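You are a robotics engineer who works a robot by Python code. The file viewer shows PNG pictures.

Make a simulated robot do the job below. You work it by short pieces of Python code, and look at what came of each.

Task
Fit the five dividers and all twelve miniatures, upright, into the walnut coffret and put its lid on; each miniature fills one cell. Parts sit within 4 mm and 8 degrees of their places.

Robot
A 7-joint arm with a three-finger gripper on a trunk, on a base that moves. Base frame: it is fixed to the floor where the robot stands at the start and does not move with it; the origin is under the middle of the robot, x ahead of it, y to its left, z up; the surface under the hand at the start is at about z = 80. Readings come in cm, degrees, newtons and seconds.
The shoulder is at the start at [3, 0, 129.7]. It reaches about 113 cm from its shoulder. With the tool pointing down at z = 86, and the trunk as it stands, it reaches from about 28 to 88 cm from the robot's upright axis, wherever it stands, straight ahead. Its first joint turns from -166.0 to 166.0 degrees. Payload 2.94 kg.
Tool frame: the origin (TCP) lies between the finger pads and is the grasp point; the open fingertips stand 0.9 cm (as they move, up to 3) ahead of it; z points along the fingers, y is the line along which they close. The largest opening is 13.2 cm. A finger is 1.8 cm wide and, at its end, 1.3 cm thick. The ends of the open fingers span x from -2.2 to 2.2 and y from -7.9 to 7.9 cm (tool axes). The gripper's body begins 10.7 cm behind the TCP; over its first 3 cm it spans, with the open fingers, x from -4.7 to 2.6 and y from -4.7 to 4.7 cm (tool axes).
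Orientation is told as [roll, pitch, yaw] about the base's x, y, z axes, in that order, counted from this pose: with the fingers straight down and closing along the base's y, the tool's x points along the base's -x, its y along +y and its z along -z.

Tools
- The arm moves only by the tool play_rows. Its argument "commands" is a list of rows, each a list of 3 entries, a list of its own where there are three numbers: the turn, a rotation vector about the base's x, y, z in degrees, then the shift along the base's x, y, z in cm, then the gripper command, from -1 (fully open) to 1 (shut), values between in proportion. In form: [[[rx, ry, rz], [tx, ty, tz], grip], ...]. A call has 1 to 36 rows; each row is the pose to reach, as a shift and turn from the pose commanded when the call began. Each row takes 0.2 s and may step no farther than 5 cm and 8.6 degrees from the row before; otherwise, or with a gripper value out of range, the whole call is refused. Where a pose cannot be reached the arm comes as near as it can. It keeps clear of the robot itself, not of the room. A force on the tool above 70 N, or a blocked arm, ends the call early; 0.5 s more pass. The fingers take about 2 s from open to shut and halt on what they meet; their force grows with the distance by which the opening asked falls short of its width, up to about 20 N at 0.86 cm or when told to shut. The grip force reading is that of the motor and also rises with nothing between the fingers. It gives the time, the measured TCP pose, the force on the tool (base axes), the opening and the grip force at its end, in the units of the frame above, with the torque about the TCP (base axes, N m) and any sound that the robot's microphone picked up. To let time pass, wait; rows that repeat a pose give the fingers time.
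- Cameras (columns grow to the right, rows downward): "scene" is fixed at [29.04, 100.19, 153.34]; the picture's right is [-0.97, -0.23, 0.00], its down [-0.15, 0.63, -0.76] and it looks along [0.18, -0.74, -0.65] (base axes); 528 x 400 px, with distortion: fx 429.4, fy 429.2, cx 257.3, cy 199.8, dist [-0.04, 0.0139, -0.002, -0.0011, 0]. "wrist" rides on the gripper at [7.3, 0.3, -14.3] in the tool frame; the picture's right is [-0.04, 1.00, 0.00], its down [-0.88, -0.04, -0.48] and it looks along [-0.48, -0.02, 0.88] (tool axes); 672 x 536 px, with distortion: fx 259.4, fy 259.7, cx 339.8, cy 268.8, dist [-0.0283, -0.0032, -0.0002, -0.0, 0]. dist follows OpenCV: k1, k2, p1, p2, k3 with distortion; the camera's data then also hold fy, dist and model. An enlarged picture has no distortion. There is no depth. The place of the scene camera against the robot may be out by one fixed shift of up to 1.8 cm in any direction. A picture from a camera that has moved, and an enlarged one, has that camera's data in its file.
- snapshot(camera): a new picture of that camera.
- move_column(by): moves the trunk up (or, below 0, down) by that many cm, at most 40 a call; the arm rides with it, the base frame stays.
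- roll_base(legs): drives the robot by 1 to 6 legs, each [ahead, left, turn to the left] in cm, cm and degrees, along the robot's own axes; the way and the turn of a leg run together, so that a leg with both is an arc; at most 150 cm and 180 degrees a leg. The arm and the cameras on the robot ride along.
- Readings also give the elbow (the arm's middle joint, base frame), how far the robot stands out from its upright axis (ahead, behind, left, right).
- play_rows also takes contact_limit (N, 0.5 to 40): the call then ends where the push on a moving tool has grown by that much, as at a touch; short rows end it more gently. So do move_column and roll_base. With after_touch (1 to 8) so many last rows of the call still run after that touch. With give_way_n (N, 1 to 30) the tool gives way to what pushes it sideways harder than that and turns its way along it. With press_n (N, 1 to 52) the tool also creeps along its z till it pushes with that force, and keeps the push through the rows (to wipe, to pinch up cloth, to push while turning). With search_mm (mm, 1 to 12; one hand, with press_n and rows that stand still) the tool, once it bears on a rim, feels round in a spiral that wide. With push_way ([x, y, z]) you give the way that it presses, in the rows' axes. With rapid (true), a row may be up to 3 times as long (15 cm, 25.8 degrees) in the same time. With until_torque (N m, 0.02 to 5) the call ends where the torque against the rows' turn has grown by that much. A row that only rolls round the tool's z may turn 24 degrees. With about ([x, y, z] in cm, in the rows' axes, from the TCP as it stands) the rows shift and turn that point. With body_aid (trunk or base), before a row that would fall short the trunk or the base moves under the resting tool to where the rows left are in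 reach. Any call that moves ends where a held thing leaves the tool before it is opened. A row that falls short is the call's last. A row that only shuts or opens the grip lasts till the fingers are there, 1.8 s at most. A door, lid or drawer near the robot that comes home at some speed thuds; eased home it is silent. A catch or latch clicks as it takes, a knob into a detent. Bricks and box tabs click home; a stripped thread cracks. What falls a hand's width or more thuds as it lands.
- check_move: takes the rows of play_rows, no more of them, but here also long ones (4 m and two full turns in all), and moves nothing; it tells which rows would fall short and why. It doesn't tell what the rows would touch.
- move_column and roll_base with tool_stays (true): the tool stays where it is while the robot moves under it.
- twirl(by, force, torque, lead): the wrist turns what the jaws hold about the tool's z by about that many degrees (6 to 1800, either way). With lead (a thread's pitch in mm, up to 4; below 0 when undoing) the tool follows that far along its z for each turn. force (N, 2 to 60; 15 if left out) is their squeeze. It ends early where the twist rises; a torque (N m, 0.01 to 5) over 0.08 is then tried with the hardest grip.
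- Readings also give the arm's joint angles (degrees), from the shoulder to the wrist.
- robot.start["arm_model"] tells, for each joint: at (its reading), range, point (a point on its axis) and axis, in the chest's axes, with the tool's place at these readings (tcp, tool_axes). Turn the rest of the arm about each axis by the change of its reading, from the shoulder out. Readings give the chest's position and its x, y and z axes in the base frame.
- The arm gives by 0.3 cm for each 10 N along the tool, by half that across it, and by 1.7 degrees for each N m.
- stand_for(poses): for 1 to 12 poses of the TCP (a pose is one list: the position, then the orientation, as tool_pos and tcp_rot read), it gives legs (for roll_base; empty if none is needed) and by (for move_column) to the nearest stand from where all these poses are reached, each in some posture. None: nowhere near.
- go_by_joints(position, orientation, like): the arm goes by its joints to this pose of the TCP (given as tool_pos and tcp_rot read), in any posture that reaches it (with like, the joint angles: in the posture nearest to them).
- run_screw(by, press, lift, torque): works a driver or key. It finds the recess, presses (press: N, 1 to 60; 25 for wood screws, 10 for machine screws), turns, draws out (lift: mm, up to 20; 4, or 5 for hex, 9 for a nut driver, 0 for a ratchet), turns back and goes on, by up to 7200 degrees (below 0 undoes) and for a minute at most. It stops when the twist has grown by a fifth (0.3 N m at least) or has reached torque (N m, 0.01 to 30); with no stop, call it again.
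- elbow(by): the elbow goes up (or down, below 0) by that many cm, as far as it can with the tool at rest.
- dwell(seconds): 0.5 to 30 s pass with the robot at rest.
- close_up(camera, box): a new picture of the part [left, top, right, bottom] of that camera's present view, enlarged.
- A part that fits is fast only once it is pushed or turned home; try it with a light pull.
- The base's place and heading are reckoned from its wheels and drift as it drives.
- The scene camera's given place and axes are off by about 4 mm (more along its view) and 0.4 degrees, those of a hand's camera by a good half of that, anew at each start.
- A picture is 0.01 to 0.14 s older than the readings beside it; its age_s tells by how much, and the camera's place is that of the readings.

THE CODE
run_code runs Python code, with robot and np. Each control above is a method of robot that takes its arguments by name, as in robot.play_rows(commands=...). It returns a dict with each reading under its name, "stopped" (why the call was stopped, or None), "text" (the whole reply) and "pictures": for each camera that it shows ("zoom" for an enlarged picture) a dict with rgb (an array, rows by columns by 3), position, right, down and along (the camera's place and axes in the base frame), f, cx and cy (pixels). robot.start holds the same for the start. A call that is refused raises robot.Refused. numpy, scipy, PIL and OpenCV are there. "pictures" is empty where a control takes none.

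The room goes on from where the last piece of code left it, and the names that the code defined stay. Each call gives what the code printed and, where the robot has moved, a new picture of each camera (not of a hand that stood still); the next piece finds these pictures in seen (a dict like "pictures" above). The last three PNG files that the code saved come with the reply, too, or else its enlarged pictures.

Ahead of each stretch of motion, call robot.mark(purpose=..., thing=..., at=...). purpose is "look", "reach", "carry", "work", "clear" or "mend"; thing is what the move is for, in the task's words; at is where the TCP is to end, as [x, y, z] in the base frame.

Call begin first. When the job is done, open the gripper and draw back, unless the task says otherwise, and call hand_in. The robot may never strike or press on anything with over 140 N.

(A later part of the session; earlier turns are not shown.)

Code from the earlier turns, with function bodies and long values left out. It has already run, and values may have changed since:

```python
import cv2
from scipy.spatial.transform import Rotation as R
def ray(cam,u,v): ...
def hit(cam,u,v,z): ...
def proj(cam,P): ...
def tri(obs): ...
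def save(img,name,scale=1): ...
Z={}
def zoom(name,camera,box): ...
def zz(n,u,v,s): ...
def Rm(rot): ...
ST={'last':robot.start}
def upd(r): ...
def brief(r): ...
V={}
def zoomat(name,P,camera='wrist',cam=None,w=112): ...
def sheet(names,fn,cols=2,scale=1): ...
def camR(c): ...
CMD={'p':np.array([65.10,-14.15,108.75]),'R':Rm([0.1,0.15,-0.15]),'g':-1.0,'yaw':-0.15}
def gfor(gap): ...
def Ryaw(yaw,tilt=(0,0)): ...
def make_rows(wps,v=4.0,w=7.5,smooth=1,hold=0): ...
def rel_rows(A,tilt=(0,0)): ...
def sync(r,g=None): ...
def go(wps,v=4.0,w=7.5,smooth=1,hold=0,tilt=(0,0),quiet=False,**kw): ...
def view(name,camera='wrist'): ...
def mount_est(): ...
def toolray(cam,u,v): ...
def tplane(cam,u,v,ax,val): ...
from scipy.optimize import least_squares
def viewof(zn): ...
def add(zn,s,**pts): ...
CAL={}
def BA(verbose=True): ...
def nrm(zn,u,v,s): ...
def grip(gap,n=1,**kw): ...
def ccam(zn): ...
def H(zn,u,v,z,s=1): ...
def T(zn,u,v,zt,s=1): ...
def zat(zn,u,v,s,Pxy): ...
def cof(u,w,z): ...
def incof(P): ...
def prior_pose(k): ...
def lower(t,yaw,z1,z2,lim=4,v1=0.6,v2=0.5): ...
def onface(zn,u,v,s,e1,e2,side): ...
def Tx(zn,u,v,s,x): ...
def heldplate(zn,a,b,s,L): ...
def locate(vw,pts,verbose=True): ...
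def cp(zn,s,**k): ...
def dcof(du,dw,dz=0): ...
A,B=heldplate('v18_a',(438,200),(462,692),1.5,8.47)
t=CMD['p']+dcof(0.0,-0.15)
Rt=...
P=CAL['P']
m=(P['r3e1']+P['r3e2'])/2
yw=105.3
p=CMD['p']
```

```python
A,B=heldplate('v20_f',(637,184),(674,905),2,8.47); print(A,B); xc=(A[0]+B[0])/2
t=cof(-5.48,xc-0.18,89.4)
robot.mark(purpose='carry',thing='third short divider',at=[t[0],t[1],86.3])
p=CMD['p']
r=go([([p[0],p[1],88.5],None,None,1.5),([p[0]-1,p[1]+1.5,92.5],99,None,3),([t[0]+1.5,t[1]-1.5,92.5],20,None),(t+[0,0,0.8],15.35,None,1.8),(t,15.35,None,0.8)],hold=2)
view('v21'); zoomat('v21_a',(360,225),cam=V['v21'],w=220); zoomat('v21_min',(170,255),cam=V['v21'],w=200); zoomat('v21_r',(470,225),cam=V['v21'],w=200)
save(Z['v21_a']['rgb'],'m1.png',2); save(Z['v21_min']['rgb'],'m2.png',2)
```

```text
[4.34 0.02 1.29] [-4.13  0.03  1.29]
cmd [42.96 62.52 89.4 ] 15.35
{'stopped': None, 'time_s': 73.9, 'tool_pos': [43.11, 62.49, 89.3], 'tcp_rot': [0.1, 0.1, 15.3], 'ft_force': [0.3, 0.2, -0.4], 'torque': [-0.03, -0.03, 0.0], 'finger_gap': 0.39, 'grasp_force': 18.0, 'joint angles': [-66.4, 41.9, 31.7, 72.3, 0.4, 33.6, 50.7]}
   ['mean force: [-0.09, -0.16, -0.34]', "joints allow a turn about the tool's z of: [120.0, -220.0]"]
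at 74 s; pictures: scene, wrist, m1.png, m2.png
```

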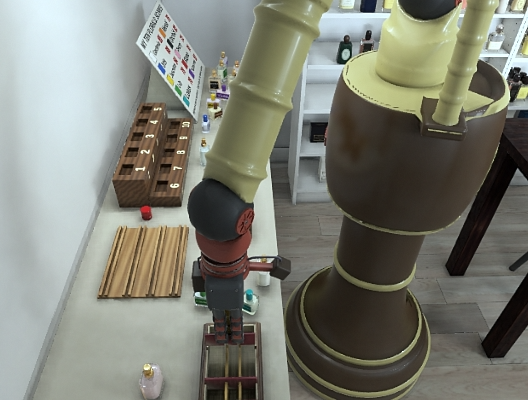

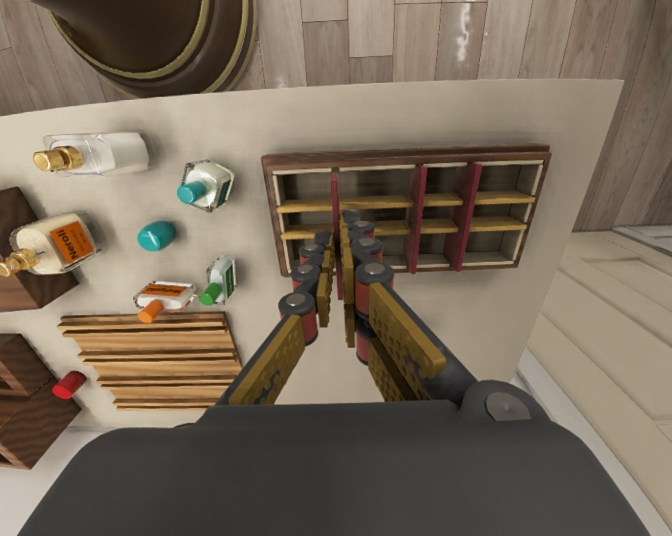

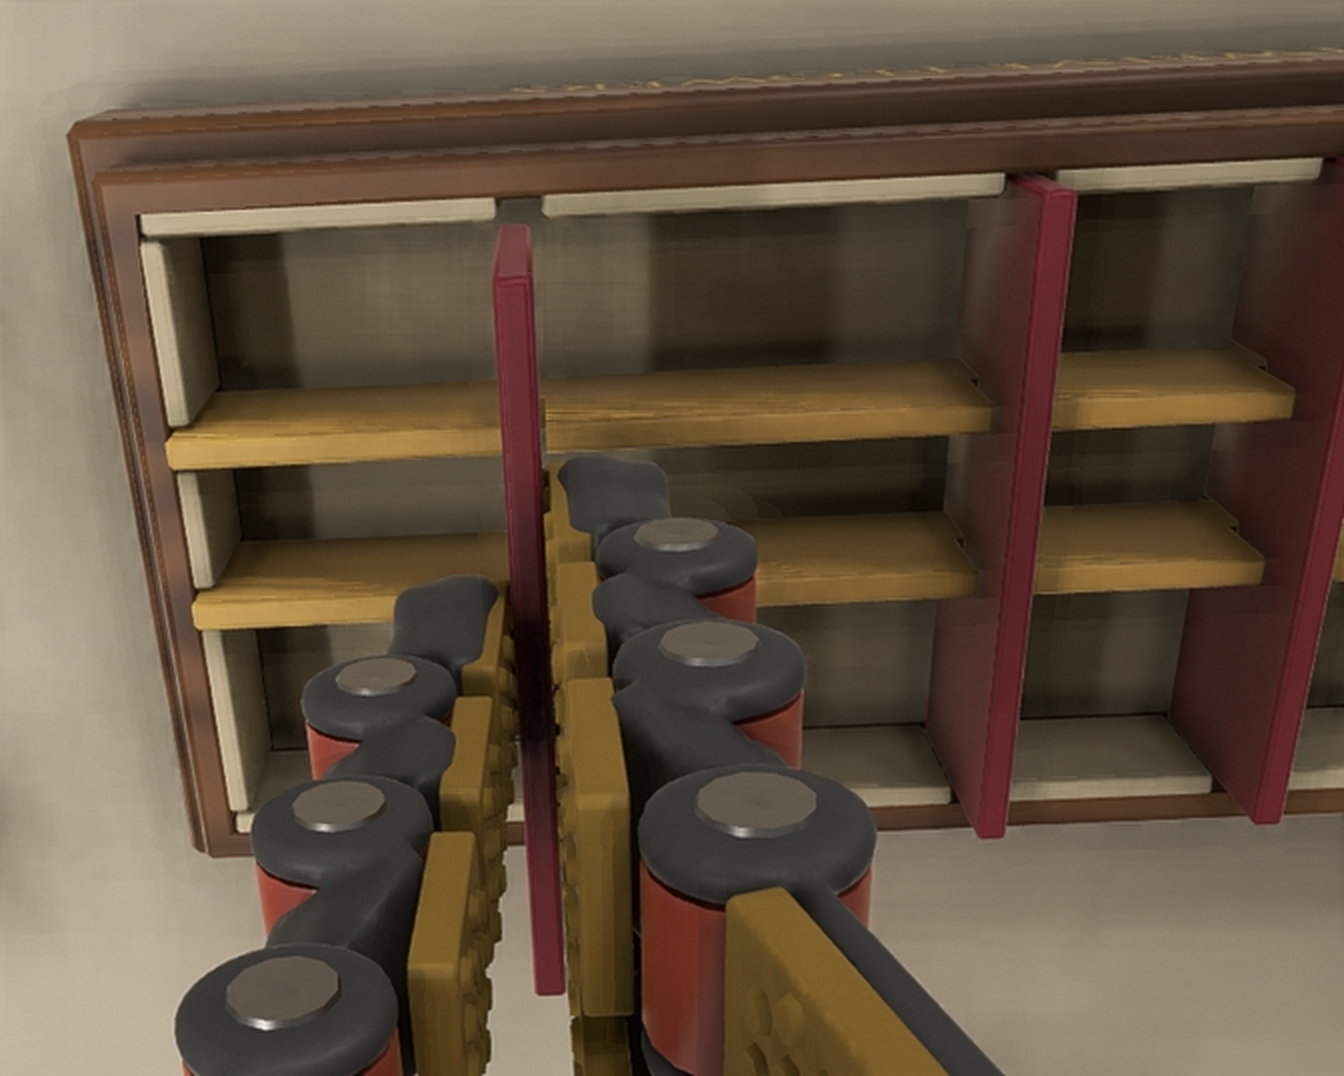

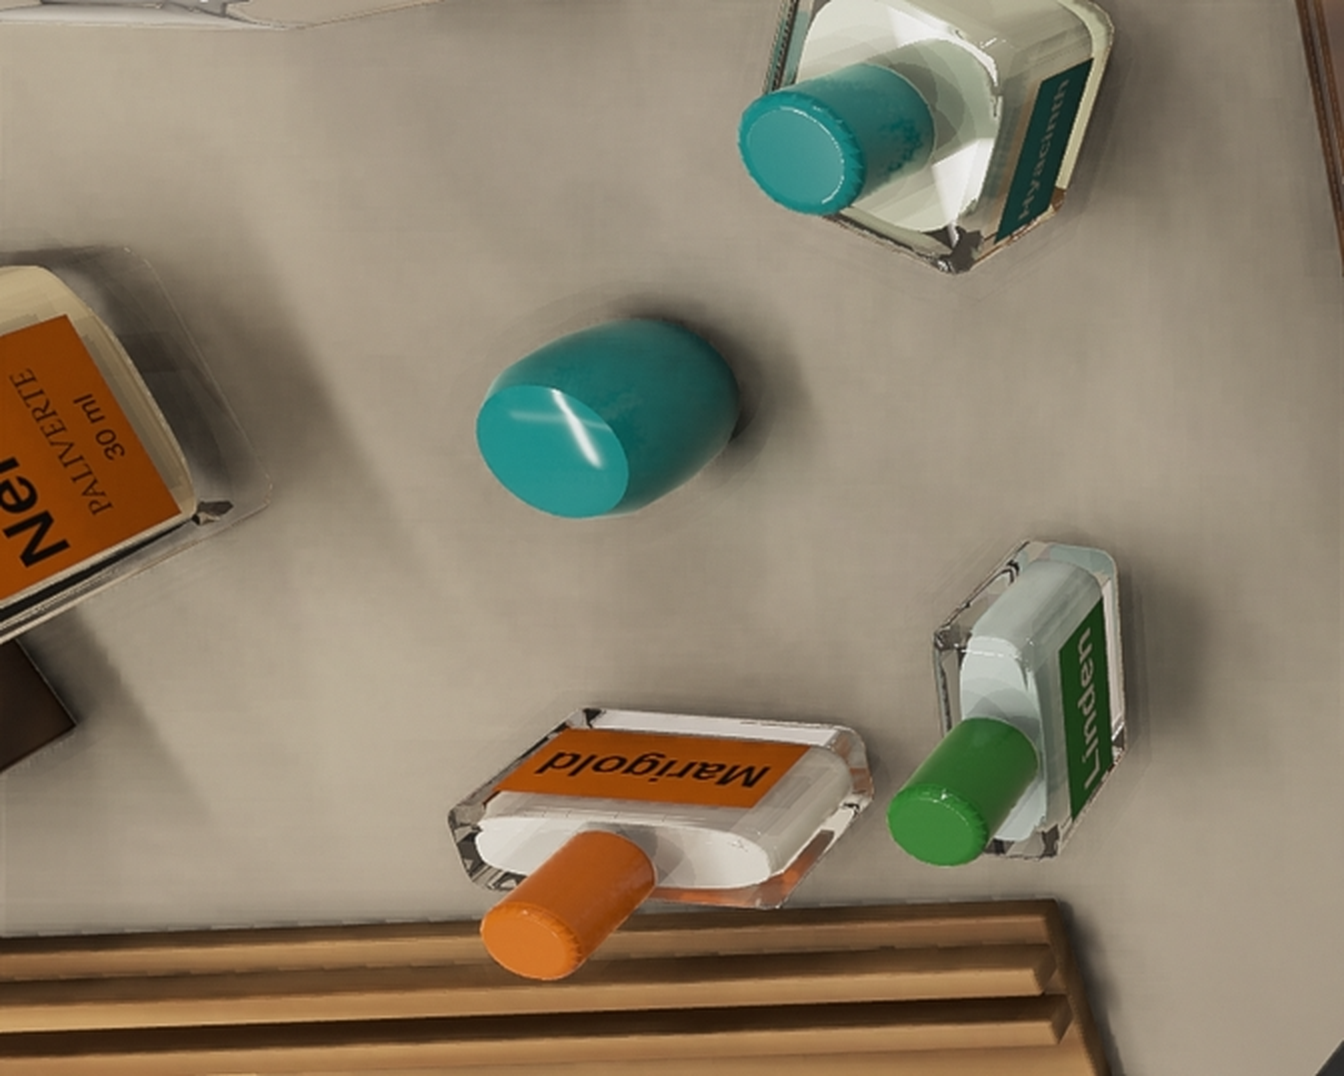

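```python
zoomat('v21_hy',(205,185),cam=V['v21'],w=90)
p,Rt=locate('v21',cp('v21_a',2,inA=(136,213),inB=(237,834),lipA=(93,180),lipB=(210,856),sgR3a=(1321,157),sgR2a=(1004,173),sgR2b=(1056,171),sgR1a=(495,198),sgR1b=(541,196),sgL2a=(950,803),sgL3a=(1212,792)))
A,B=heldplate('v21_a',(513,280),(550,994),2,8.47); print(A,B); print(incof(p+Rt@A),incof(p+Rt@B),'bottom',incof(p+Rt@T('v21_a',515,226,A[2]+3.6,2)),'cmd',incof(CMD['p']))
for k,(u,v) in dict(g2s1b=(548,450),g2e=(167,456),g1e=(194,616)).items(): print(k,incof(H('v21_a',u,v,83.78,2)))
print('red2',incof(H('v21_a',1059,193,84.75,2)),incof(H('v21_a',991,837,84.75,2)),'red1',incof(H('v21_a',1266,823,84.75,2)))
```

```text
locate [ 0.12  0.1   0.08  0.   -0.   -0.24] res [-0.01, 0.03, -0.03, -0.02, 0.01, -0.01, 0.02, 0.05, 0.03, 0.0, 0.01, -0.0, -0.02, -0.01, -0.01, -0.0, 0.02, -0.01, -0.0, 0.0, -0.02, 0.01] 
 p [43.13 62.53 89.47] cof [-5.51  0.09 89.47] rot [ 0.23  0.17 15.13] cmd [42.96 62.52 89.4 ]
[4.29 0.01 1.4 ] [-4.18  0.03  1.4 ]
[-5.48 -4.2  88.08] [-5.5   4.27 88.06] bottom [-5.52 -4.19 84.48] cmd [-5.48 -0.08 89.4 ]
g2s1b [-5.26 -1.31 83.78]
g2e [-10.22  -1.47  83.78]
g1e [-10.21   0.76  83.78]
red2 [ 0.75 -4.3  84.75] [ 0.73  4.21 84.75] red1 [ 4.57  4.17 84.75]
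at 74 s; pictures: 187_zoom.png
```

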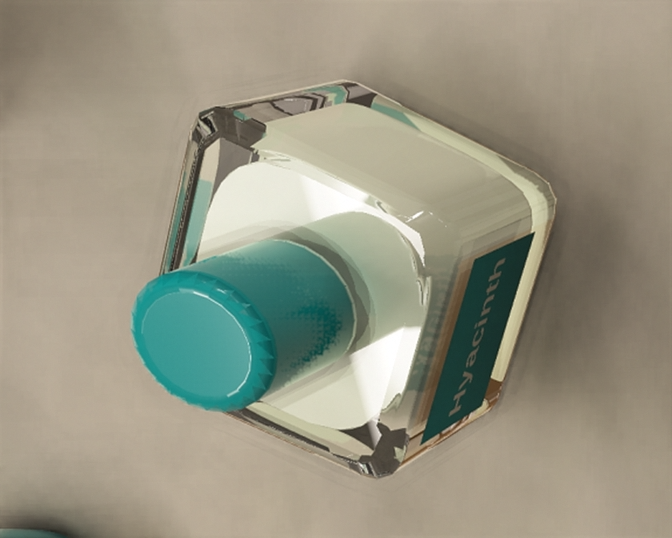

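```python
t=CMD['p']+dcof(0.02,-0.12)
r=lower(t,15.45,88.8,85.95,lim=5,v1=0.3,v2=0.45)
view('v22'); zoomat('v22_a',(360,230),cam=V['v22'],w=240); zoomat('v22_min',(150,265),cam=V['v22'],w=230)
save(Z['v22_a']['rgb'],'m1.png',1.5); print(incof(CMD['p']))
```

```text
cmd [42.65 62.55 88.21] 15.3
{'stopped': "stopped in row 6: the force on the tool changed by as much as was asked; the commanded pose now lies on the row's line, as far along as the tool got", 'time_s': 75.7, 'tool_pos': [42.65, 62.55, 88.21], 'tcp_rot': [0.1, 0.2, 15.3], 'ft_force': [0.3, -1.0, 1.2], 'torque': [-0.03, 0.02, 0.01], 'finger_gap': 0.39, 'grasp_force': 18.1, 'joint angles': [-66.6, 43.0, 32.0, 71.7, 0.4, 32.9, 50.8]}
   ["joints allow a turn about the tool's z of: [120.0, -220.0]", "stopped in row 6: the force on the tool changed by as much as was asked; the commanded pose now lies on the row's line, as far along as the tool got"]
[-5.46 -0.2  88.21]
at 76 s; pictures: scene, wrist, m1.png
```

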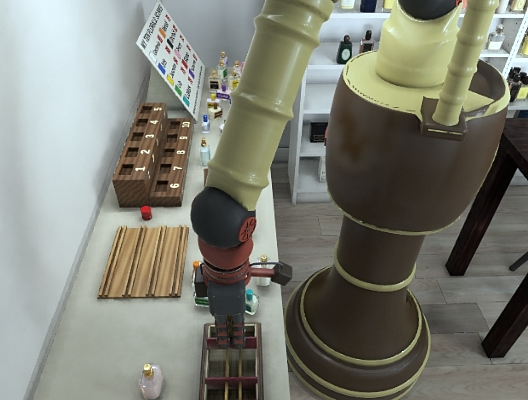

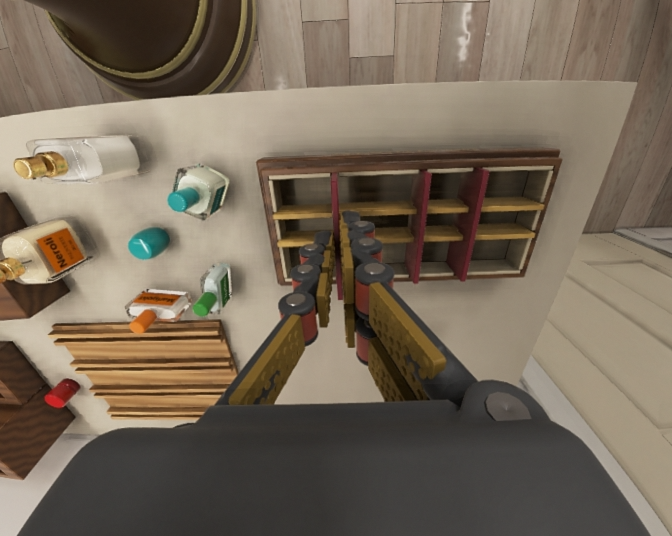

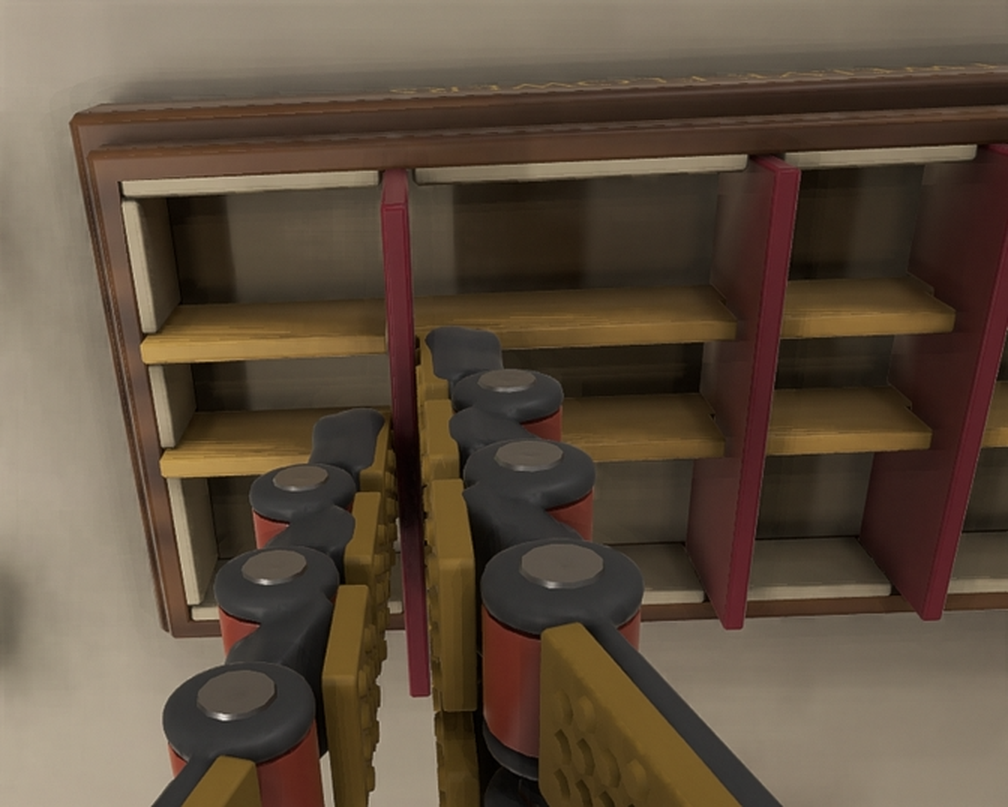

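```python
p,Rt=locate('v22',cp('v22_a',1.5,inA=(118,180),inB=(193,620),lipA=(88,155),lipB=(174,637),sgR3a=(977,144),sgR2a=(747,154),sgR2b=(786,153),sgR1a=(378,170),sgR1b=(413,168),sgL2a=(705,602),sgL3a=(891,595)))
A,B=heldplate('v22_a',(396,206),(420,696),1.5,8.47); print(A,B); print(incof(p+Rt@A),incof(p+Rt@B),'bottom',incof(p+Rt@T('v22_a',396,168,A[2]+3.6,1.5)),'cmd',incof(CMD['p']))
zoomat('v22_n',(335,178),cam=V['v22'],w=60); sheet(['v18_n','v22_n'],'m1.png')
print(ST['last']['text'])
```

```text
locate [ 0.25  0.07  0.05 -0.01 -0.01  0.06] res [0.01, 0.02, -0.03, 0.0, 0.01, -0.0, 0.0, 0.04, 0.02, -0.01, 0.02, -0.01, -0.04, -0.02, 0.01, -0.0, 0.01, 0.0, -0.02, -0.01, -0.01, -0.0] 
 p [42.95 62.54 88.26] cof [-5.46 -0.08 88.26] rot [ 0.14  0.21 15.37] cmd [42.84 62.51 88.21]
[4.29 0.03 1.41] [-4.18  0.03  1.41]
[-5.42 -4.37 86.86] [-5.42  4.1  86.83] bottom [-5.48 -4.37 83.26] cmd [-5.46 -0.2  88.21]
time_s: 75.7
tool_pos: [42.65, 62.55, 88.21]
tcp_rot: [0.1, 0.2, 15.3]
ft_force: [0.3, -1.0, 1.2]
torque: [-0.03, 0.02, 0.01]
finger_gap: 0.39
grasp_force: 18.1
joint angles: [-66.6, 43.0, 32.0, 71.7, 0.4, 32.9, 50.8]
elbow: [32.18, 37.77, 148.1]
joints allow a turn about the tool's z of: [120.0, -220.0]
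trunk travel left (down, up): [-36.0, 18.0]
robot x, y, heading: [14.29, 2.89, -0.3]
stands out: [34.6, 29.3, 65.9, 27.0]
chest position: [14.47, 3.73, 129.53]
chest axes: [[1.0, -0.0022, -0.0027], [0.0022, 1.0, -0.0059], [0.0027, 0.0059, 1.0]]
stopped in row 6: the force on the tool changed by as much as was asked; the commanded pose now lies on the row's line, as far along as the tool got
at 76 s; pictures: m1.png
```

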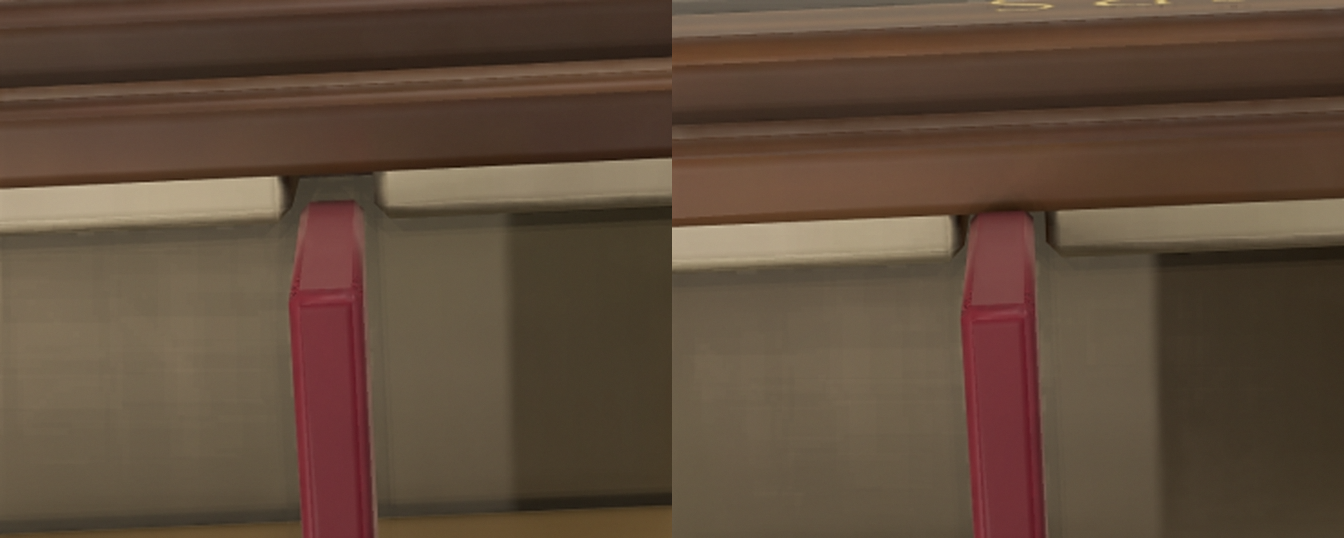

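```python
t=CMD['p']+dcof(0.0,0.125)
r=go([([t[0],t[1],88.3],15.4,None,0.15)],hold=1,quiet=True)
r=lower(t,15.4,88.0,85.95,lim=5,v1=0.3,v2=0.45)
view('v23'); zoomat('v23_a',(360,230),cam=V['v23'],w=240); zoomat('v23_min',(130,275),cam=V['v23'],w=230)
save(Z['v23_a']['rgb'],'m1.png',1.5); print(incof(CMD['p']))
```

```text
cmd [42.76 62.56 86.23] 15.3
{'stopped': "stopped in row 7: the force on the tool changed by as much as was asked; the commanded pose now lies on the row's line, as far along as the tool got", 'time_s': 78.5, 'tool_pos': [42.76, 62.56, 86.23], 'tcp_rot': [0.1, 0.1, 15.3], 'ft_force': [-0.3, 0.6, 0.6], 'torque': [0.01, 0.01, 0.0], 'finger_gap': 0.39, 'grasp_force': 18.8, 'joint angles': [-66.6, 45.1, 32.2, 70.4, 0.4, 31.9, 50.8]}
   ["joints allow a turn about the tool's z of: [120.0, -220.0]", "stopped in row 7: the force on the tool changed by as much as was asked; the commanded pose now lies on the row's line, as far along as the tool got"]
[-5.46 -0.07 86.23]
at 79 s; pictures: scene, wrist, m1.png
```

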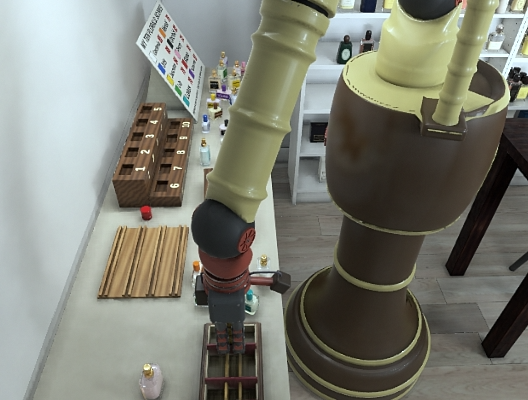

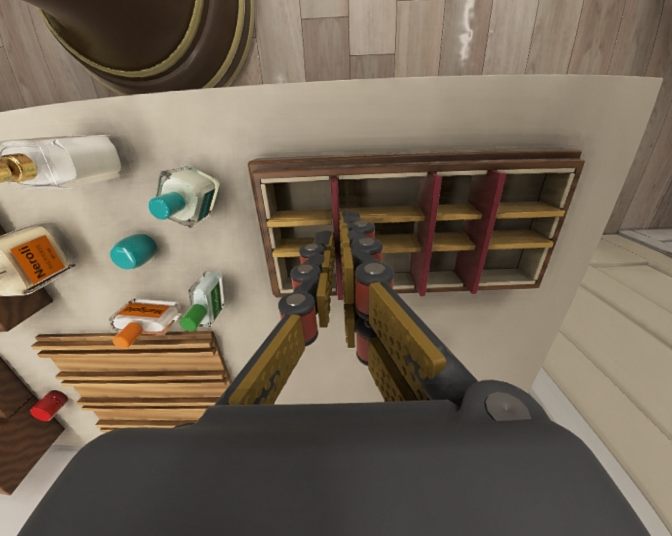

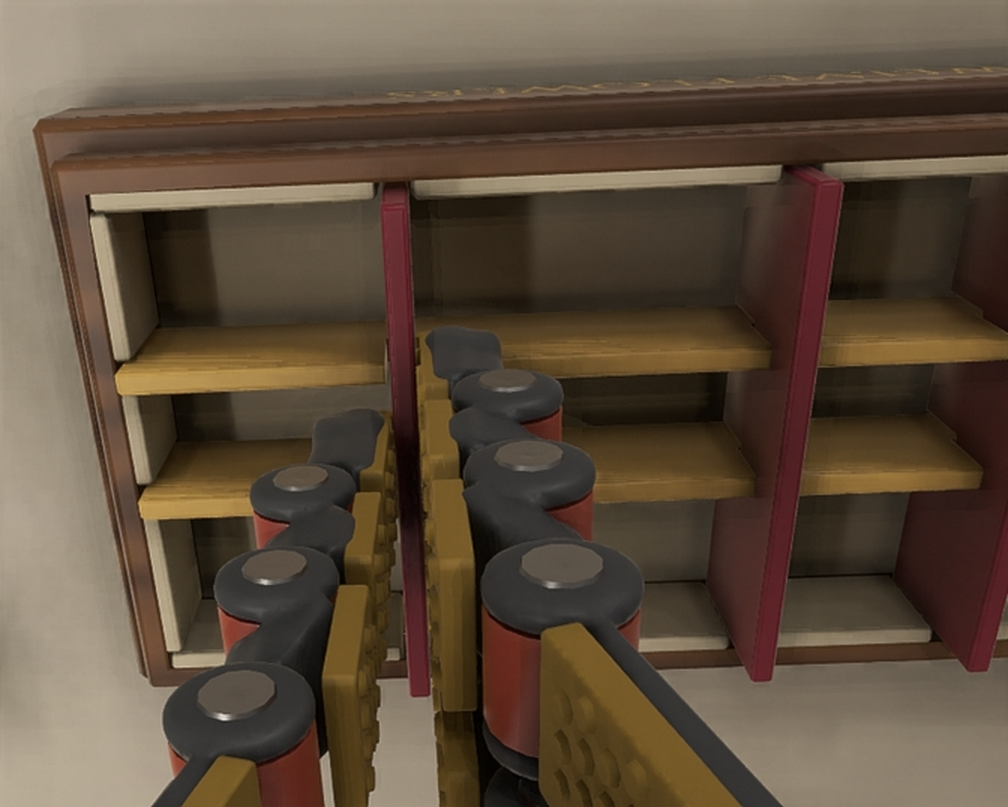

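```python
add('v21_min',2,Marigold=(527,941),Linden=(934,831),Hyacinth=(792,155),tealcap=(553,452))
add('v21_a',2,cofLipA=(93,180),cofLipB=(210,856),sgR3a=(1321,157),sgR2a=(1004,173),sgR2b=(1056,171),sgR1a=(495,198),sgR1b=(541,196),sgL2a=(950,803))
add('v20_min',2,Hyacinth=(982,749),tealcap=(676,287))
BA()
P=CAL['P']
MIN=['Marigold','Linden','Hyacinth','Magnolia','Heather','Poppy','Tulip','Bluebell','Freesia','Mimosa','Violet','Camellia']
for k in MIN: print(k,P[k])
def ccam(zn):
    z=dict(Z[zn]); vw=viewof(zn)
    if vw in CAL['C']: o,M=CAL['C'][vw]
    else:
        p,Rt=prior_pose(vw); o,M=p+Rt@CAL['tc'],Rt@CAL['Rc']
    z.update(position=o,right=M[:,0],down=M[:,1],along=M[:,2]); return z
def ortho(zn,c,z,yaw=0,half=3.6,pp=56,grid=True,cam=None):
    cam=cam or ccam(zn); n=int(2*half*pp); g=(np.arange(n)+0.5)/pp-half; a=np.radians(yaw)
    ex=np.array([np.cos(a),np.sin(a),0]); ey=np.array([-np.sin(a),np.cos(a),0])
    X,Y=np.meshgrid(g,-g); W=np.array([c[0],c[1],z])+X[...,None]*ex+Y[...,None]*ey
    uv=proj(cam,W.reshape(-1,3)).reshape(n,n,2).astype(np.float32)
    im=cv2.remap(np.ascontiguousarray(cam['rgb']),uv[...,0],uv[...,1],cv2.INTER_CUBIC).copy()
    if grid:
        for k in range(-int(half),int(half)+1):
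            q=int(round((k+half)*pp-0.5))
            for j in range(-int(half),int(half)+1):
                s=int(round((j+half)*pp-0.5)); cv2.circle(im,(q,s),1 if (k or j) else 3,(255,0,0),-1)
    return im
best=dict(Marigold='v21_min',Linden='v21_min',Hyacinth='v21_hy',Magnolia='v1_a',Heather='v1_a',Poppy='v1_b',Tulip='v1_b',Bluebell='v1_c',Freesia='v1_c',Mimosa='v1_d',Violet='v1_d',Camellia='v1_e')
ims=[]
for k in MIN:
    im=ortho(best[k],P[k],83.3); cv2.putText(im,k,(5,18),0,0.6,(0,0,0),2); ims.append(im)
sheet(ims[:6],'m1.png',cols=3); sheet(ims[6:],'m2.png',cols=3)
```

```text
rms 0.39 mount [  7.08   0.49 -14.36] [-0.25  0.01 -0.08] sd [0.04 0.03 0.12 0.09 0.08 0.07] scene [ 0.17 -0.08 -0.7   0.57  0.22  0.09]
v0 [ 0.07 -0.02 -0.06 -0.01  0.   -0.03]
v1 [ 0.01  0.01  0.04  0.01 -0.   -0.01]
v10 [-0.01  0.03 -0.02  0.   -0.    0.03]
v11 [ 0.02 -0.01 -0.04  0.01  0.    0.  ]
v2 [ 0.06  0.01  0.05  0.02 -0.02  0.01]
v20 [ 0.01 -0.   -0.04 -0.01 -0.02  0.01]
v21 [ 0.07  0.07  0.06  0.01 -0.02 -0.11]
v3 [-0.03 -0.03  0.03 -0.01  0.06  0.02]
v4 [-0.04 -0.04 -0.05 -0.   -0.04  0.06]
v5 [ 0.01  0.   -0.05  0.01 -0.01 -0.03]
v6 [-0.02 -0.05 -0.02 -0.    0.01  0.  ]
v7 [-0.02 -0.05  0.03 -0.01 -0.   -0.01]
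v8 [-0.04  0.07  0.01  0.   -0.    0.01]
v9 [-0.01 -0.02  0.04 -0.    0.    0.02]
worst [('v0', 'Heather', [-0.3, 1.5]), ('v2', 'Hyacinth', [0.4, 1.4]), ('v2', 'rackB', [-1.4, 0.3]), ('scene', 'g2s2b', [-1.1, -0.1]), ('scene', 'lidA', [1.1, -0.3])]
Marigold [54.92 46.95 85.3 ]
Linden [51.6  52.62 85.32]
Hyacinth [42.59 51.3  85.32]
Magnolia [55.04  7.68 85.34]
Heather [56.11  2.12 85.27]
Poppy [56.   -7.34 85.29]
Tulip [65.19 -8.79 85.31]
Bluebell [72.39 -9.87 85.33]
Freesia [ 71.78 -18.19  85.35]
Mimosa [ 74.37 -23.77  85.36]
Violet [ 72.84 -30.89  85.33]
Camellia [ 71.45 -51.64  85.32]
at 79 s; pictures: m1.png, m2.png
```

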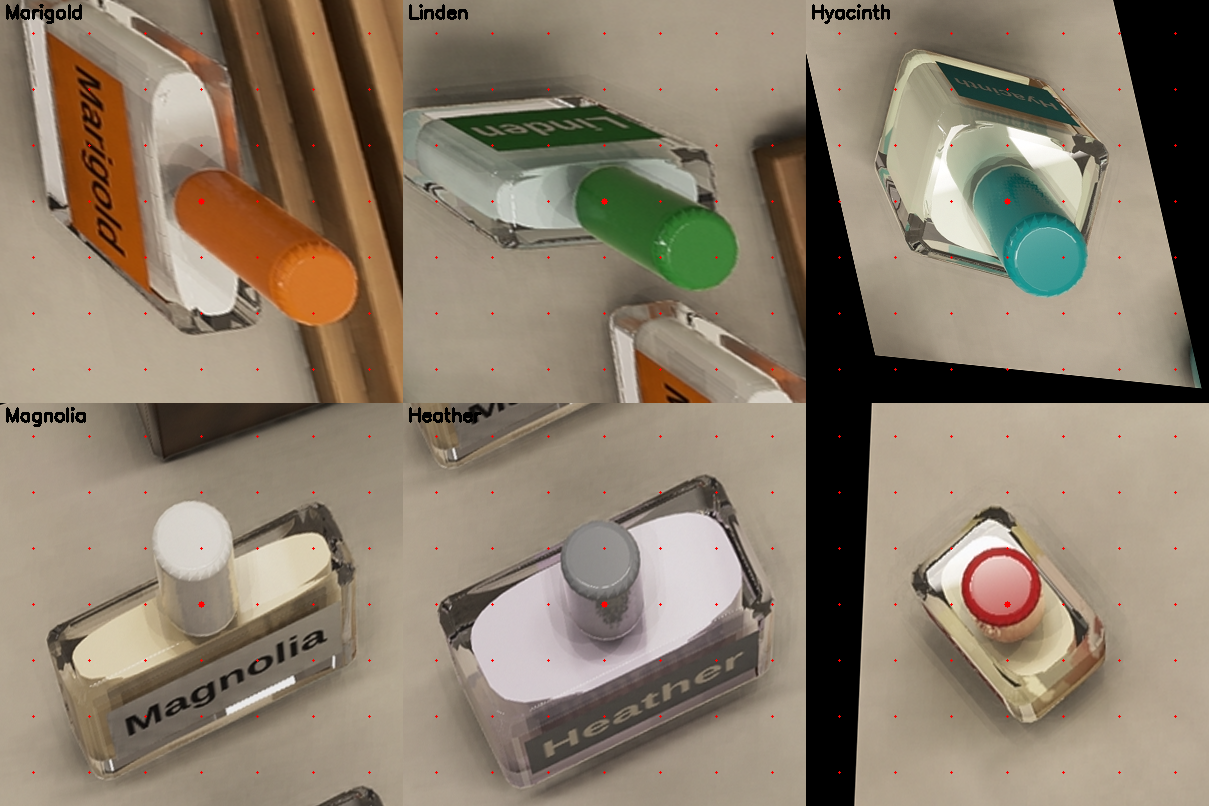

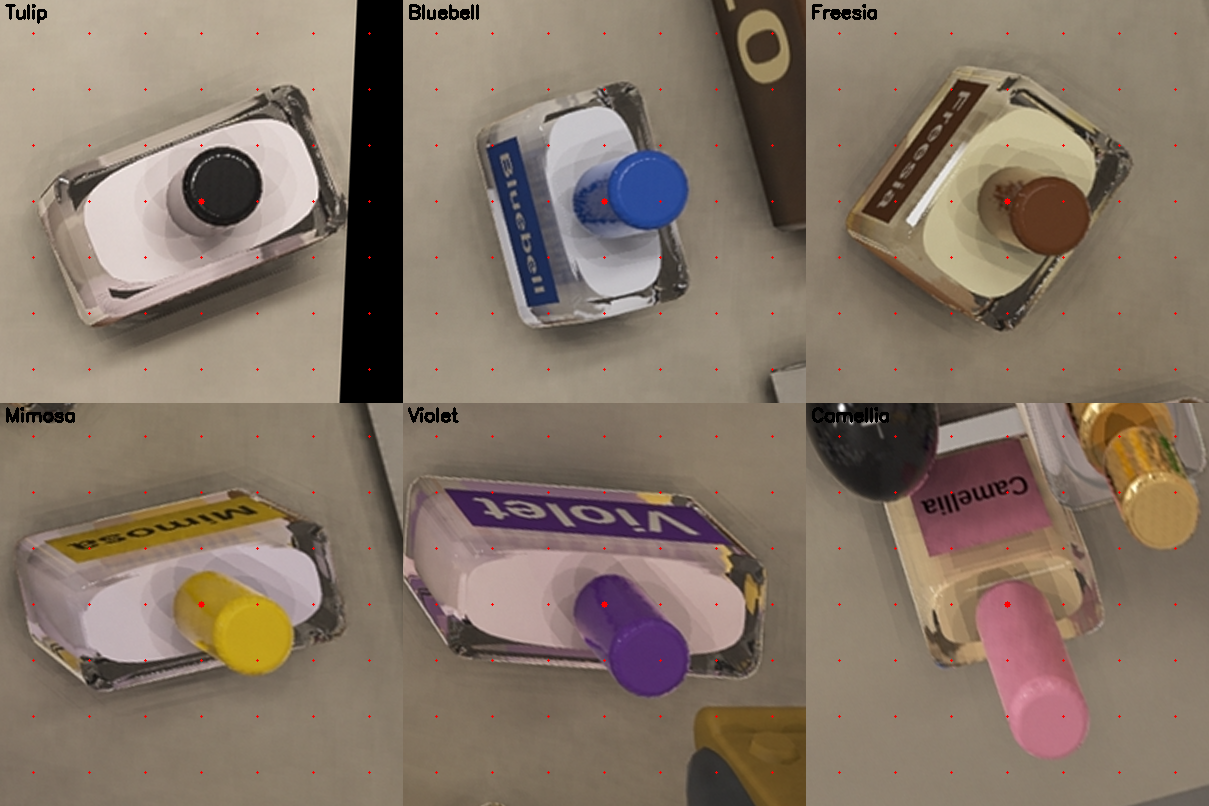

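```python
from scipy.spatial import ConvexHull
from scipy.ndimage import map_coordinates, gaussian_filter
GEO=dict(Hb=3.15,r=0.25,rc=0.65,zc0=3.3,zc1=5.18,zt=80.14)
_sph=np.array([[np.cos(e)*np.cos(a),np.cos(e)*np.sin(a),np.sin(e)] for e in np.radians([0,20,45,70,90]) for a in np.radians([0,15,30,45,60,75,90])])
def body_pts(L,W,Hb=None,r=None):
    Hb=Hb or GEO['Hb']; r=r or GEO['r']; out=[]
    for sx in(-1,1):
        for sy in(-1,1):
            for sz in(-1,1): out.append(np.array([0,0,Hb/2])+np.array([sx,sy,sz])*(np.array([L/2-r,W/2-r,Hb/2-r])+r*_sph))
    return np.vstack(out)
def cap_pts(rc=None,z1=None):
    rc=rc or GEO['rc']; z1=z1 or GEO['zc1']; a=np.radians(np.arange(0,360,7.5))
    return np.vstack([np.c_[rr*np.cos(a),rr*np.sin(a),np.full(len(a),z)] for rr,z in[(rc,GEO['zc0']),(rc,z1-0.1),(rc-0.1,z1)]])
def place(pts,pos,yaw,Rb=None):
    M=R.from_euler('z',yaw,degrees=True).as_matrix()
    if Rb is not None: M=Rb@M
    return pts@M.T+pos
def outline(cam,Wp,step=5):
    uv=proj(cam,Wp); h=ConvexHull(uv).vertices; S=[]; acc=0
    for i,j in zip(h,np.roll(h,-1)):
        d=uv[j]-uv[i]; l=np.linalg.norm(d)
        if l<1e-6: continue
        n=np.array([d[1],-d[0]])/l
        while acc<l: S.append((i,j,acc/l,*n)); acc+=step
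        acc-=l
    return np.array(S),uv[h]
_G={}
def gimg(zn):
    if zn not in _G or _G[zn][0] is not Z[zn]['rgb']: _G[zn]=(Z[zn]['rgb'],gaussian_filter(Z[zn]['rgb'].astype(float),(0.9,0.9,0)))
    return _G[zn][1]
def find_edges(zn,pts,nrm_,rng,thr=2.2,frac=0.4):
    G=gimg(zn); ts=np.arange(-rng,rng+0.01,0.5); tan=np.c_[-nrm_[:,1],nrm_[:,0]]; prof=0
    for k in(-2,-1,0,1,2):
        Q=pts[:,None]+ts[None,:,None]*nrm_[:,None]+k*tan[:,None]
        prof=prof+np.stack([map_coordinates(G[...,c],[Q[...,1],Q[...,0]],order=1,mode='nearest') for c in range(3)],-1)/5
    g=np.linalg.norm(np.gradient(prof,0.5,axis=1),axis=2)/1.732; off=np.full(len(pts),np.nan)
    for i in range(len(pts)):
        gi=g[i]; pk=np.where((gi[1:-1]>gi[:-2])&(gi[1:-1]>=gi[2:])&(gi[1:-1]>max(thr,frac*gi.max())))[0]
        if len(pk): off[i]=ts[pk[-1]+1]
    hh,ww=G.shape[:2]; off[(pts[:,0]<6)|(pts[:,1]<6)|(pts[:,0]>ww-7)|(pts[:,1]>hh-7)]=np.nan
    return off
def inside(poly,pts,m=3): 
    pl=poly.astype(np.float32).reshape(-1,1,2); return np.array([cv2.pointPolygonTest(pl,(float(a),float(b)),True)>-m for a,b in pts])
def fit_model(zns,model,x0,sig,rngs=(0.25,0.15,0.1,0.08),occl=None):
    """model(x,zn)->(body world pts, cap world pts)"""
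    x=np.array(x0,float); cams={z:ccam(z) for z in zns}
    for rg in rngs:
        T_=[]
        for zn in zns:
            cam=cams[zn]; parts=model(x,zn); ppc=cam['f']/((parts[0].mean(0)-cam['position'])@cam['along']); hulls=[outline(cam,q) for q in parts]
            for k,(S,hull) in enumerate(hulls):
                uv=proj(cam,parts[k]); i=S[:,0].astype(int); j=S[:,1].astype(int); f=S[:,2:3]; pts=uv[i]*(1-f)+uv[j]*f; n=S[:,3:5]
                off=find_edges(zn,pts,n,max(3,rg*ppc),frac=0.4 if k==0 else 0.7); ok=np.isfinite(off)
                if k==0: ok&=~inside(hulls[1][1],pts,4)
                else: ok&=(parts[1][i,2]>parts[1][:,2].min()+0.3)|(parts[1][j,2]>parts[1][:,2].min()+0.3)
                for poly in (occl(zn) if occl else []): ok&=~inside(poly,pts,rg*ppc+2)
                T_.append((zn,k,i[ok],j[ok],f[ok],n[ok],(pts+n*np.nan_to_num(off)[:,None])[ok],ppc))
        def res(x):
            out=[]; cache={}
            for zn,k,i,j,f,n,q,ppc in T_:
                if zn not in cache: cache[zn]=model(x,zn)
                uv=proj(cams[zn],cache[zn][k]); out.append((((uv[i]*(1-f)+uv[j]*f)-q)*n).sum(1)/ppc/0.025)
            return np.concatenate(out+[(x-x0)/sig])
        s=least_squares(res,x,loss='cauchy',x_scale=np.minimum(sig,1)); x=s.x
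    e=s.fun[:-len(x)]*0.025
    return x,T_,(len(e),round(float(np.median(np.abs(e))),3))
def overlay(zn,parts,T_=None,crop=True,size=440,extra=()):
    cam=ccam(zn); sc=2; im=cv2.resize(Z[zn]['rgb'],None,fx=sc,fy=sc,interpolation=cv2.INTER_CUBIC); allp=[]
    for q in parts:
        S,h=outline(cam,q); allp.append(h); cv2.polylines(im,[np.round(((h+0.5)*sc-0.5)*8).astype(np.int32)],True,(0,255,0),1,cv2.LINE_AA,3)
    for q in extra: cv2.polylines(im,[np.round(((proj(cam,q)+0.5)*sc-0.5)*8).astype(np.int32)],True,(0,255,255),1,cv2.LINE_AA,3)
    for t_ in T_ or []:
        if t_[0]==zn:
            for a,b in t_[6]: cv2.circle(im,(int(round((a+0.5)*sc-0.5)),int(round((b+0.5)*sc-0.5))),1,(255,0,0),-1)
    if not crop: return im
    A=np.vstack(allp)*sc; c=(A.min(0)+A.max(0))/2; h=(A.max(0)-A.min(0)).max()*0.6
    M=np.array([[size/(2*h),0,size/2-c[0]*size/(2*h)],[0,size/(2*h),size/2-c[1]*size/(2*h)]])
    return cv2.warpAffine(im,M,(size,size),flags=cv2.INTER_AREA)
B_=dict(Marigold=[4.8,1.55,97],Linden=[3.9,1.55,4],Hyacinth=[3.2,2.75,-23],Magnolia=[5.5,1.55,24],Heather=[5.5,2.75,25],Poppy=[3.2,2.15,-50],Tulip=[4.8,2.75,22],Bluebell=[3.9,2.15,104],Freesia=[3.9,2.75,54],Mimosa=[4.8,2.15,12],Violet=[5.5,2.15,-5],Camellia=[3.2,1.55,15])
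zs=dict(Marigold=['v21_min','v4_min','v3_min','s_min1'],Linden=['v21_min','v4_min','v3_min','s_min1'],Hyacinth=['v21_hy','v4_min','v3_min','v20_min','s_min1'])
ims=[]
for k,zn in zs.items():
    mod=lambda x,z:(place(body_pts(x[3],x[4],x[5],x[6]),np.r_[x[:2],x[7]],x[2]),place(cap_pts(x[8],x[9]),np.r_[x[:2],x[7]],0))
    x,T_,q=fit_model(zn,mod,[*P[k][:2],B_[k][2],*B_[k][:2],3.15,0.25,80.14,0.65,5.18],np.array([.3,.3,5,.3,.3,.3,.15,.3,.1,.3]),rngs=(0.25,0.2,0.12,0.08,0.08)); print(k,x,q)
    ims+=[overlay(z,mod(x,z),T_) for z in zn[:3]]
sheet(ims,'m1.png',cols=3)
```

```text
Marigold [54.92 46.97 98.07  4.81  1.6   3.33  0.37 80.17  0.66  5.22] (495, 0.015)
Linden [51.56 52.67  4.14  3.99  1.62  3.34  0.37 80.18  0.66  5.21] (438, 0.015)
Hyacinth [ 42.57  51.35 -14.97   3.18   2.85   3.38   0.42  80.15   0.66   5.22] (807, 0.016)
at 79 s; pictures: m1.png
```

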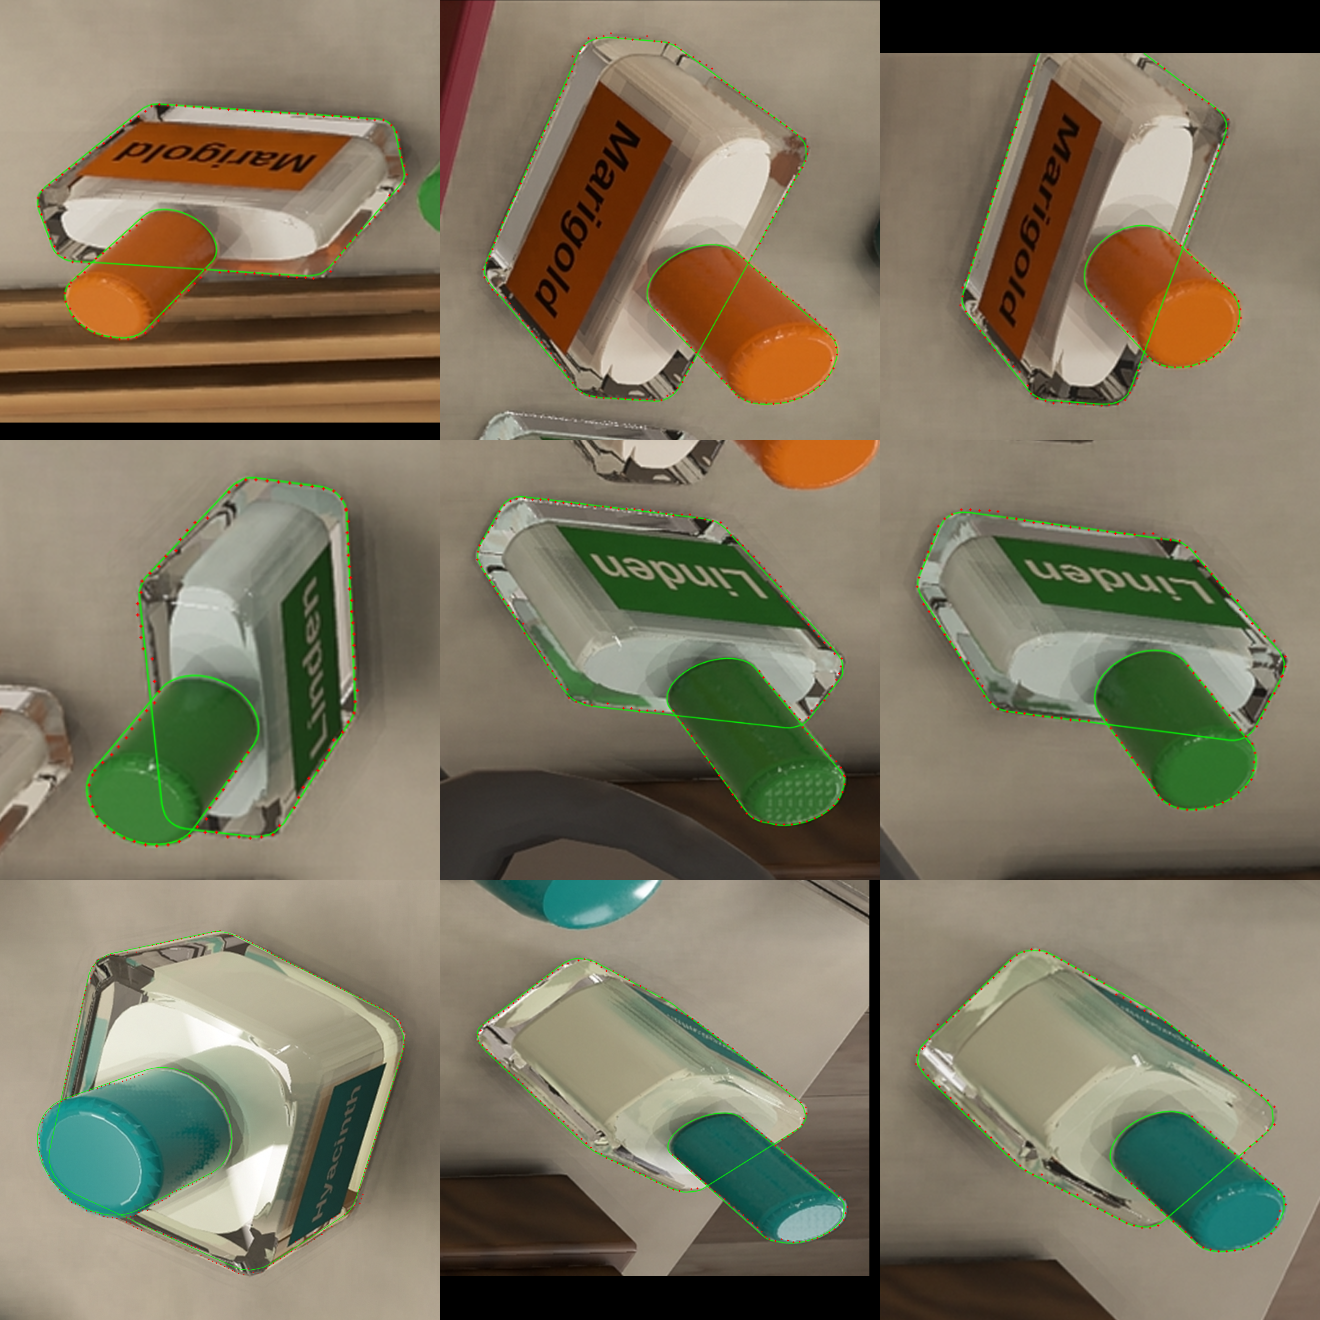

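```python
GEO.update(Hb=3.35,r=0.38,rc=0.66,zc0=3.35,zc1=5.22,zt=80.17)
zs.update(Magnolia=['v1_a','w_c'],Heather=['v1_a'],Poppy=['v1_b','w_b'],Tulip=['v1_b','w_b'],Bluebell=['v1_c','w_b'],Freesia=['v1_c','w_b'],Mimosa=['v1_d','w_b'],Violet=['v1_d','w_a'],Camellia=['v1_e'])
B_['Hyacinth'][2]=-15
BT={}; ims=[]
for k in MIN:
    mod=lambda x,z:(place(body_pts(x[3],x[4]),np.r_[x[:2],GEO['zt']],x[2]),place(cap_pts(),np.r_[x[:2],GEO['zt']],0))
    x,T_,q=fit_model(zs[k],mod,[*P[k][:2],B_[k][2],B_[k][0]+0.05,B_[k][1]+0.05],np.array([.3,.3,5,.3,.3]),rngs=(0.25,0.2,0.15,0.12,0.1)); print(k,x,q)
    L=min([3.2,4.0,4.8,5.6],key=lambda a:abs(a-x[3])); Wd=min([1.6,2.2,2.8],key=lambda a:abs(a-x[4]))
    BT[k]=dict(xy=x[:2].copy(),yaw=x[2],L=L,W=Wd)
    if k not in MIN[:3]: ims.append(overlay(zs[k][0],mod(x,0),T_))
sheet(ims,'m1.png',cols=3)
print({k:(b['L'],b['W']) for k,b in BT.items()}, len({(b['L'],b['W']) for b in BT.values()}))
```

```text
Marigold [54.93 46.97 98.05  4.81  1.6 ] (492, 0.013)
Linden [51.56 52.67  4.23  4.    1.62] (443, 0.018)
Hyacinth [ 42.57  51.35 -15.03   3.15   2.84] (804, 0.02)
Magnolia [55.05  7.69 26.01  5.61  1.64] (274, 0.016)
Heather [56.15  2.09 25.71  5.63  2.85] (180, 0.007)
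Poppy [ 56.03  -7.34 -49.57   3.22   2.16] (169, 0.016)
Tulip [65.21 -8.75 21.4   4.85  2.79] (188, 0.018)
Bluebell [ 72.43  -9.86 104.58   4.01   2.22] (178, 0.013)
Freesia [ 71.86 -18.21  53.58   4.01   2.82] (190, 0.016)
Mimosa [ 74.46 -23.79  12.94   4.83   2.25] (184, 0.015)
Violet [ 72.87 -30.94  -4.55   5.64   2.26] (205, 0.014)
Camellia [ 71.5  -51.69  14.86   3.24   1.55] (102, 0.015)
{'Marigold': (4.8, 1.6), 'Linden': (4.0, 1.6), 'Hyacinth': (3.2, 2.8), 'Magnolia': (5.6, 1.6), 'Heather': (5.6, 2.8), 'Poppy': (3.2, 2.2), 'Tulip': (4.8, 2.8), 'Bluebell': (4.0, 2.2), 'Freesia': (4.0, 2.8), 'Mimosa': (4.8, 2.2), 'Violet': (5.6, 2.2), 'Camellia': (3.2, 1.6)} 12
at 79 s; pictures: m1.png
```

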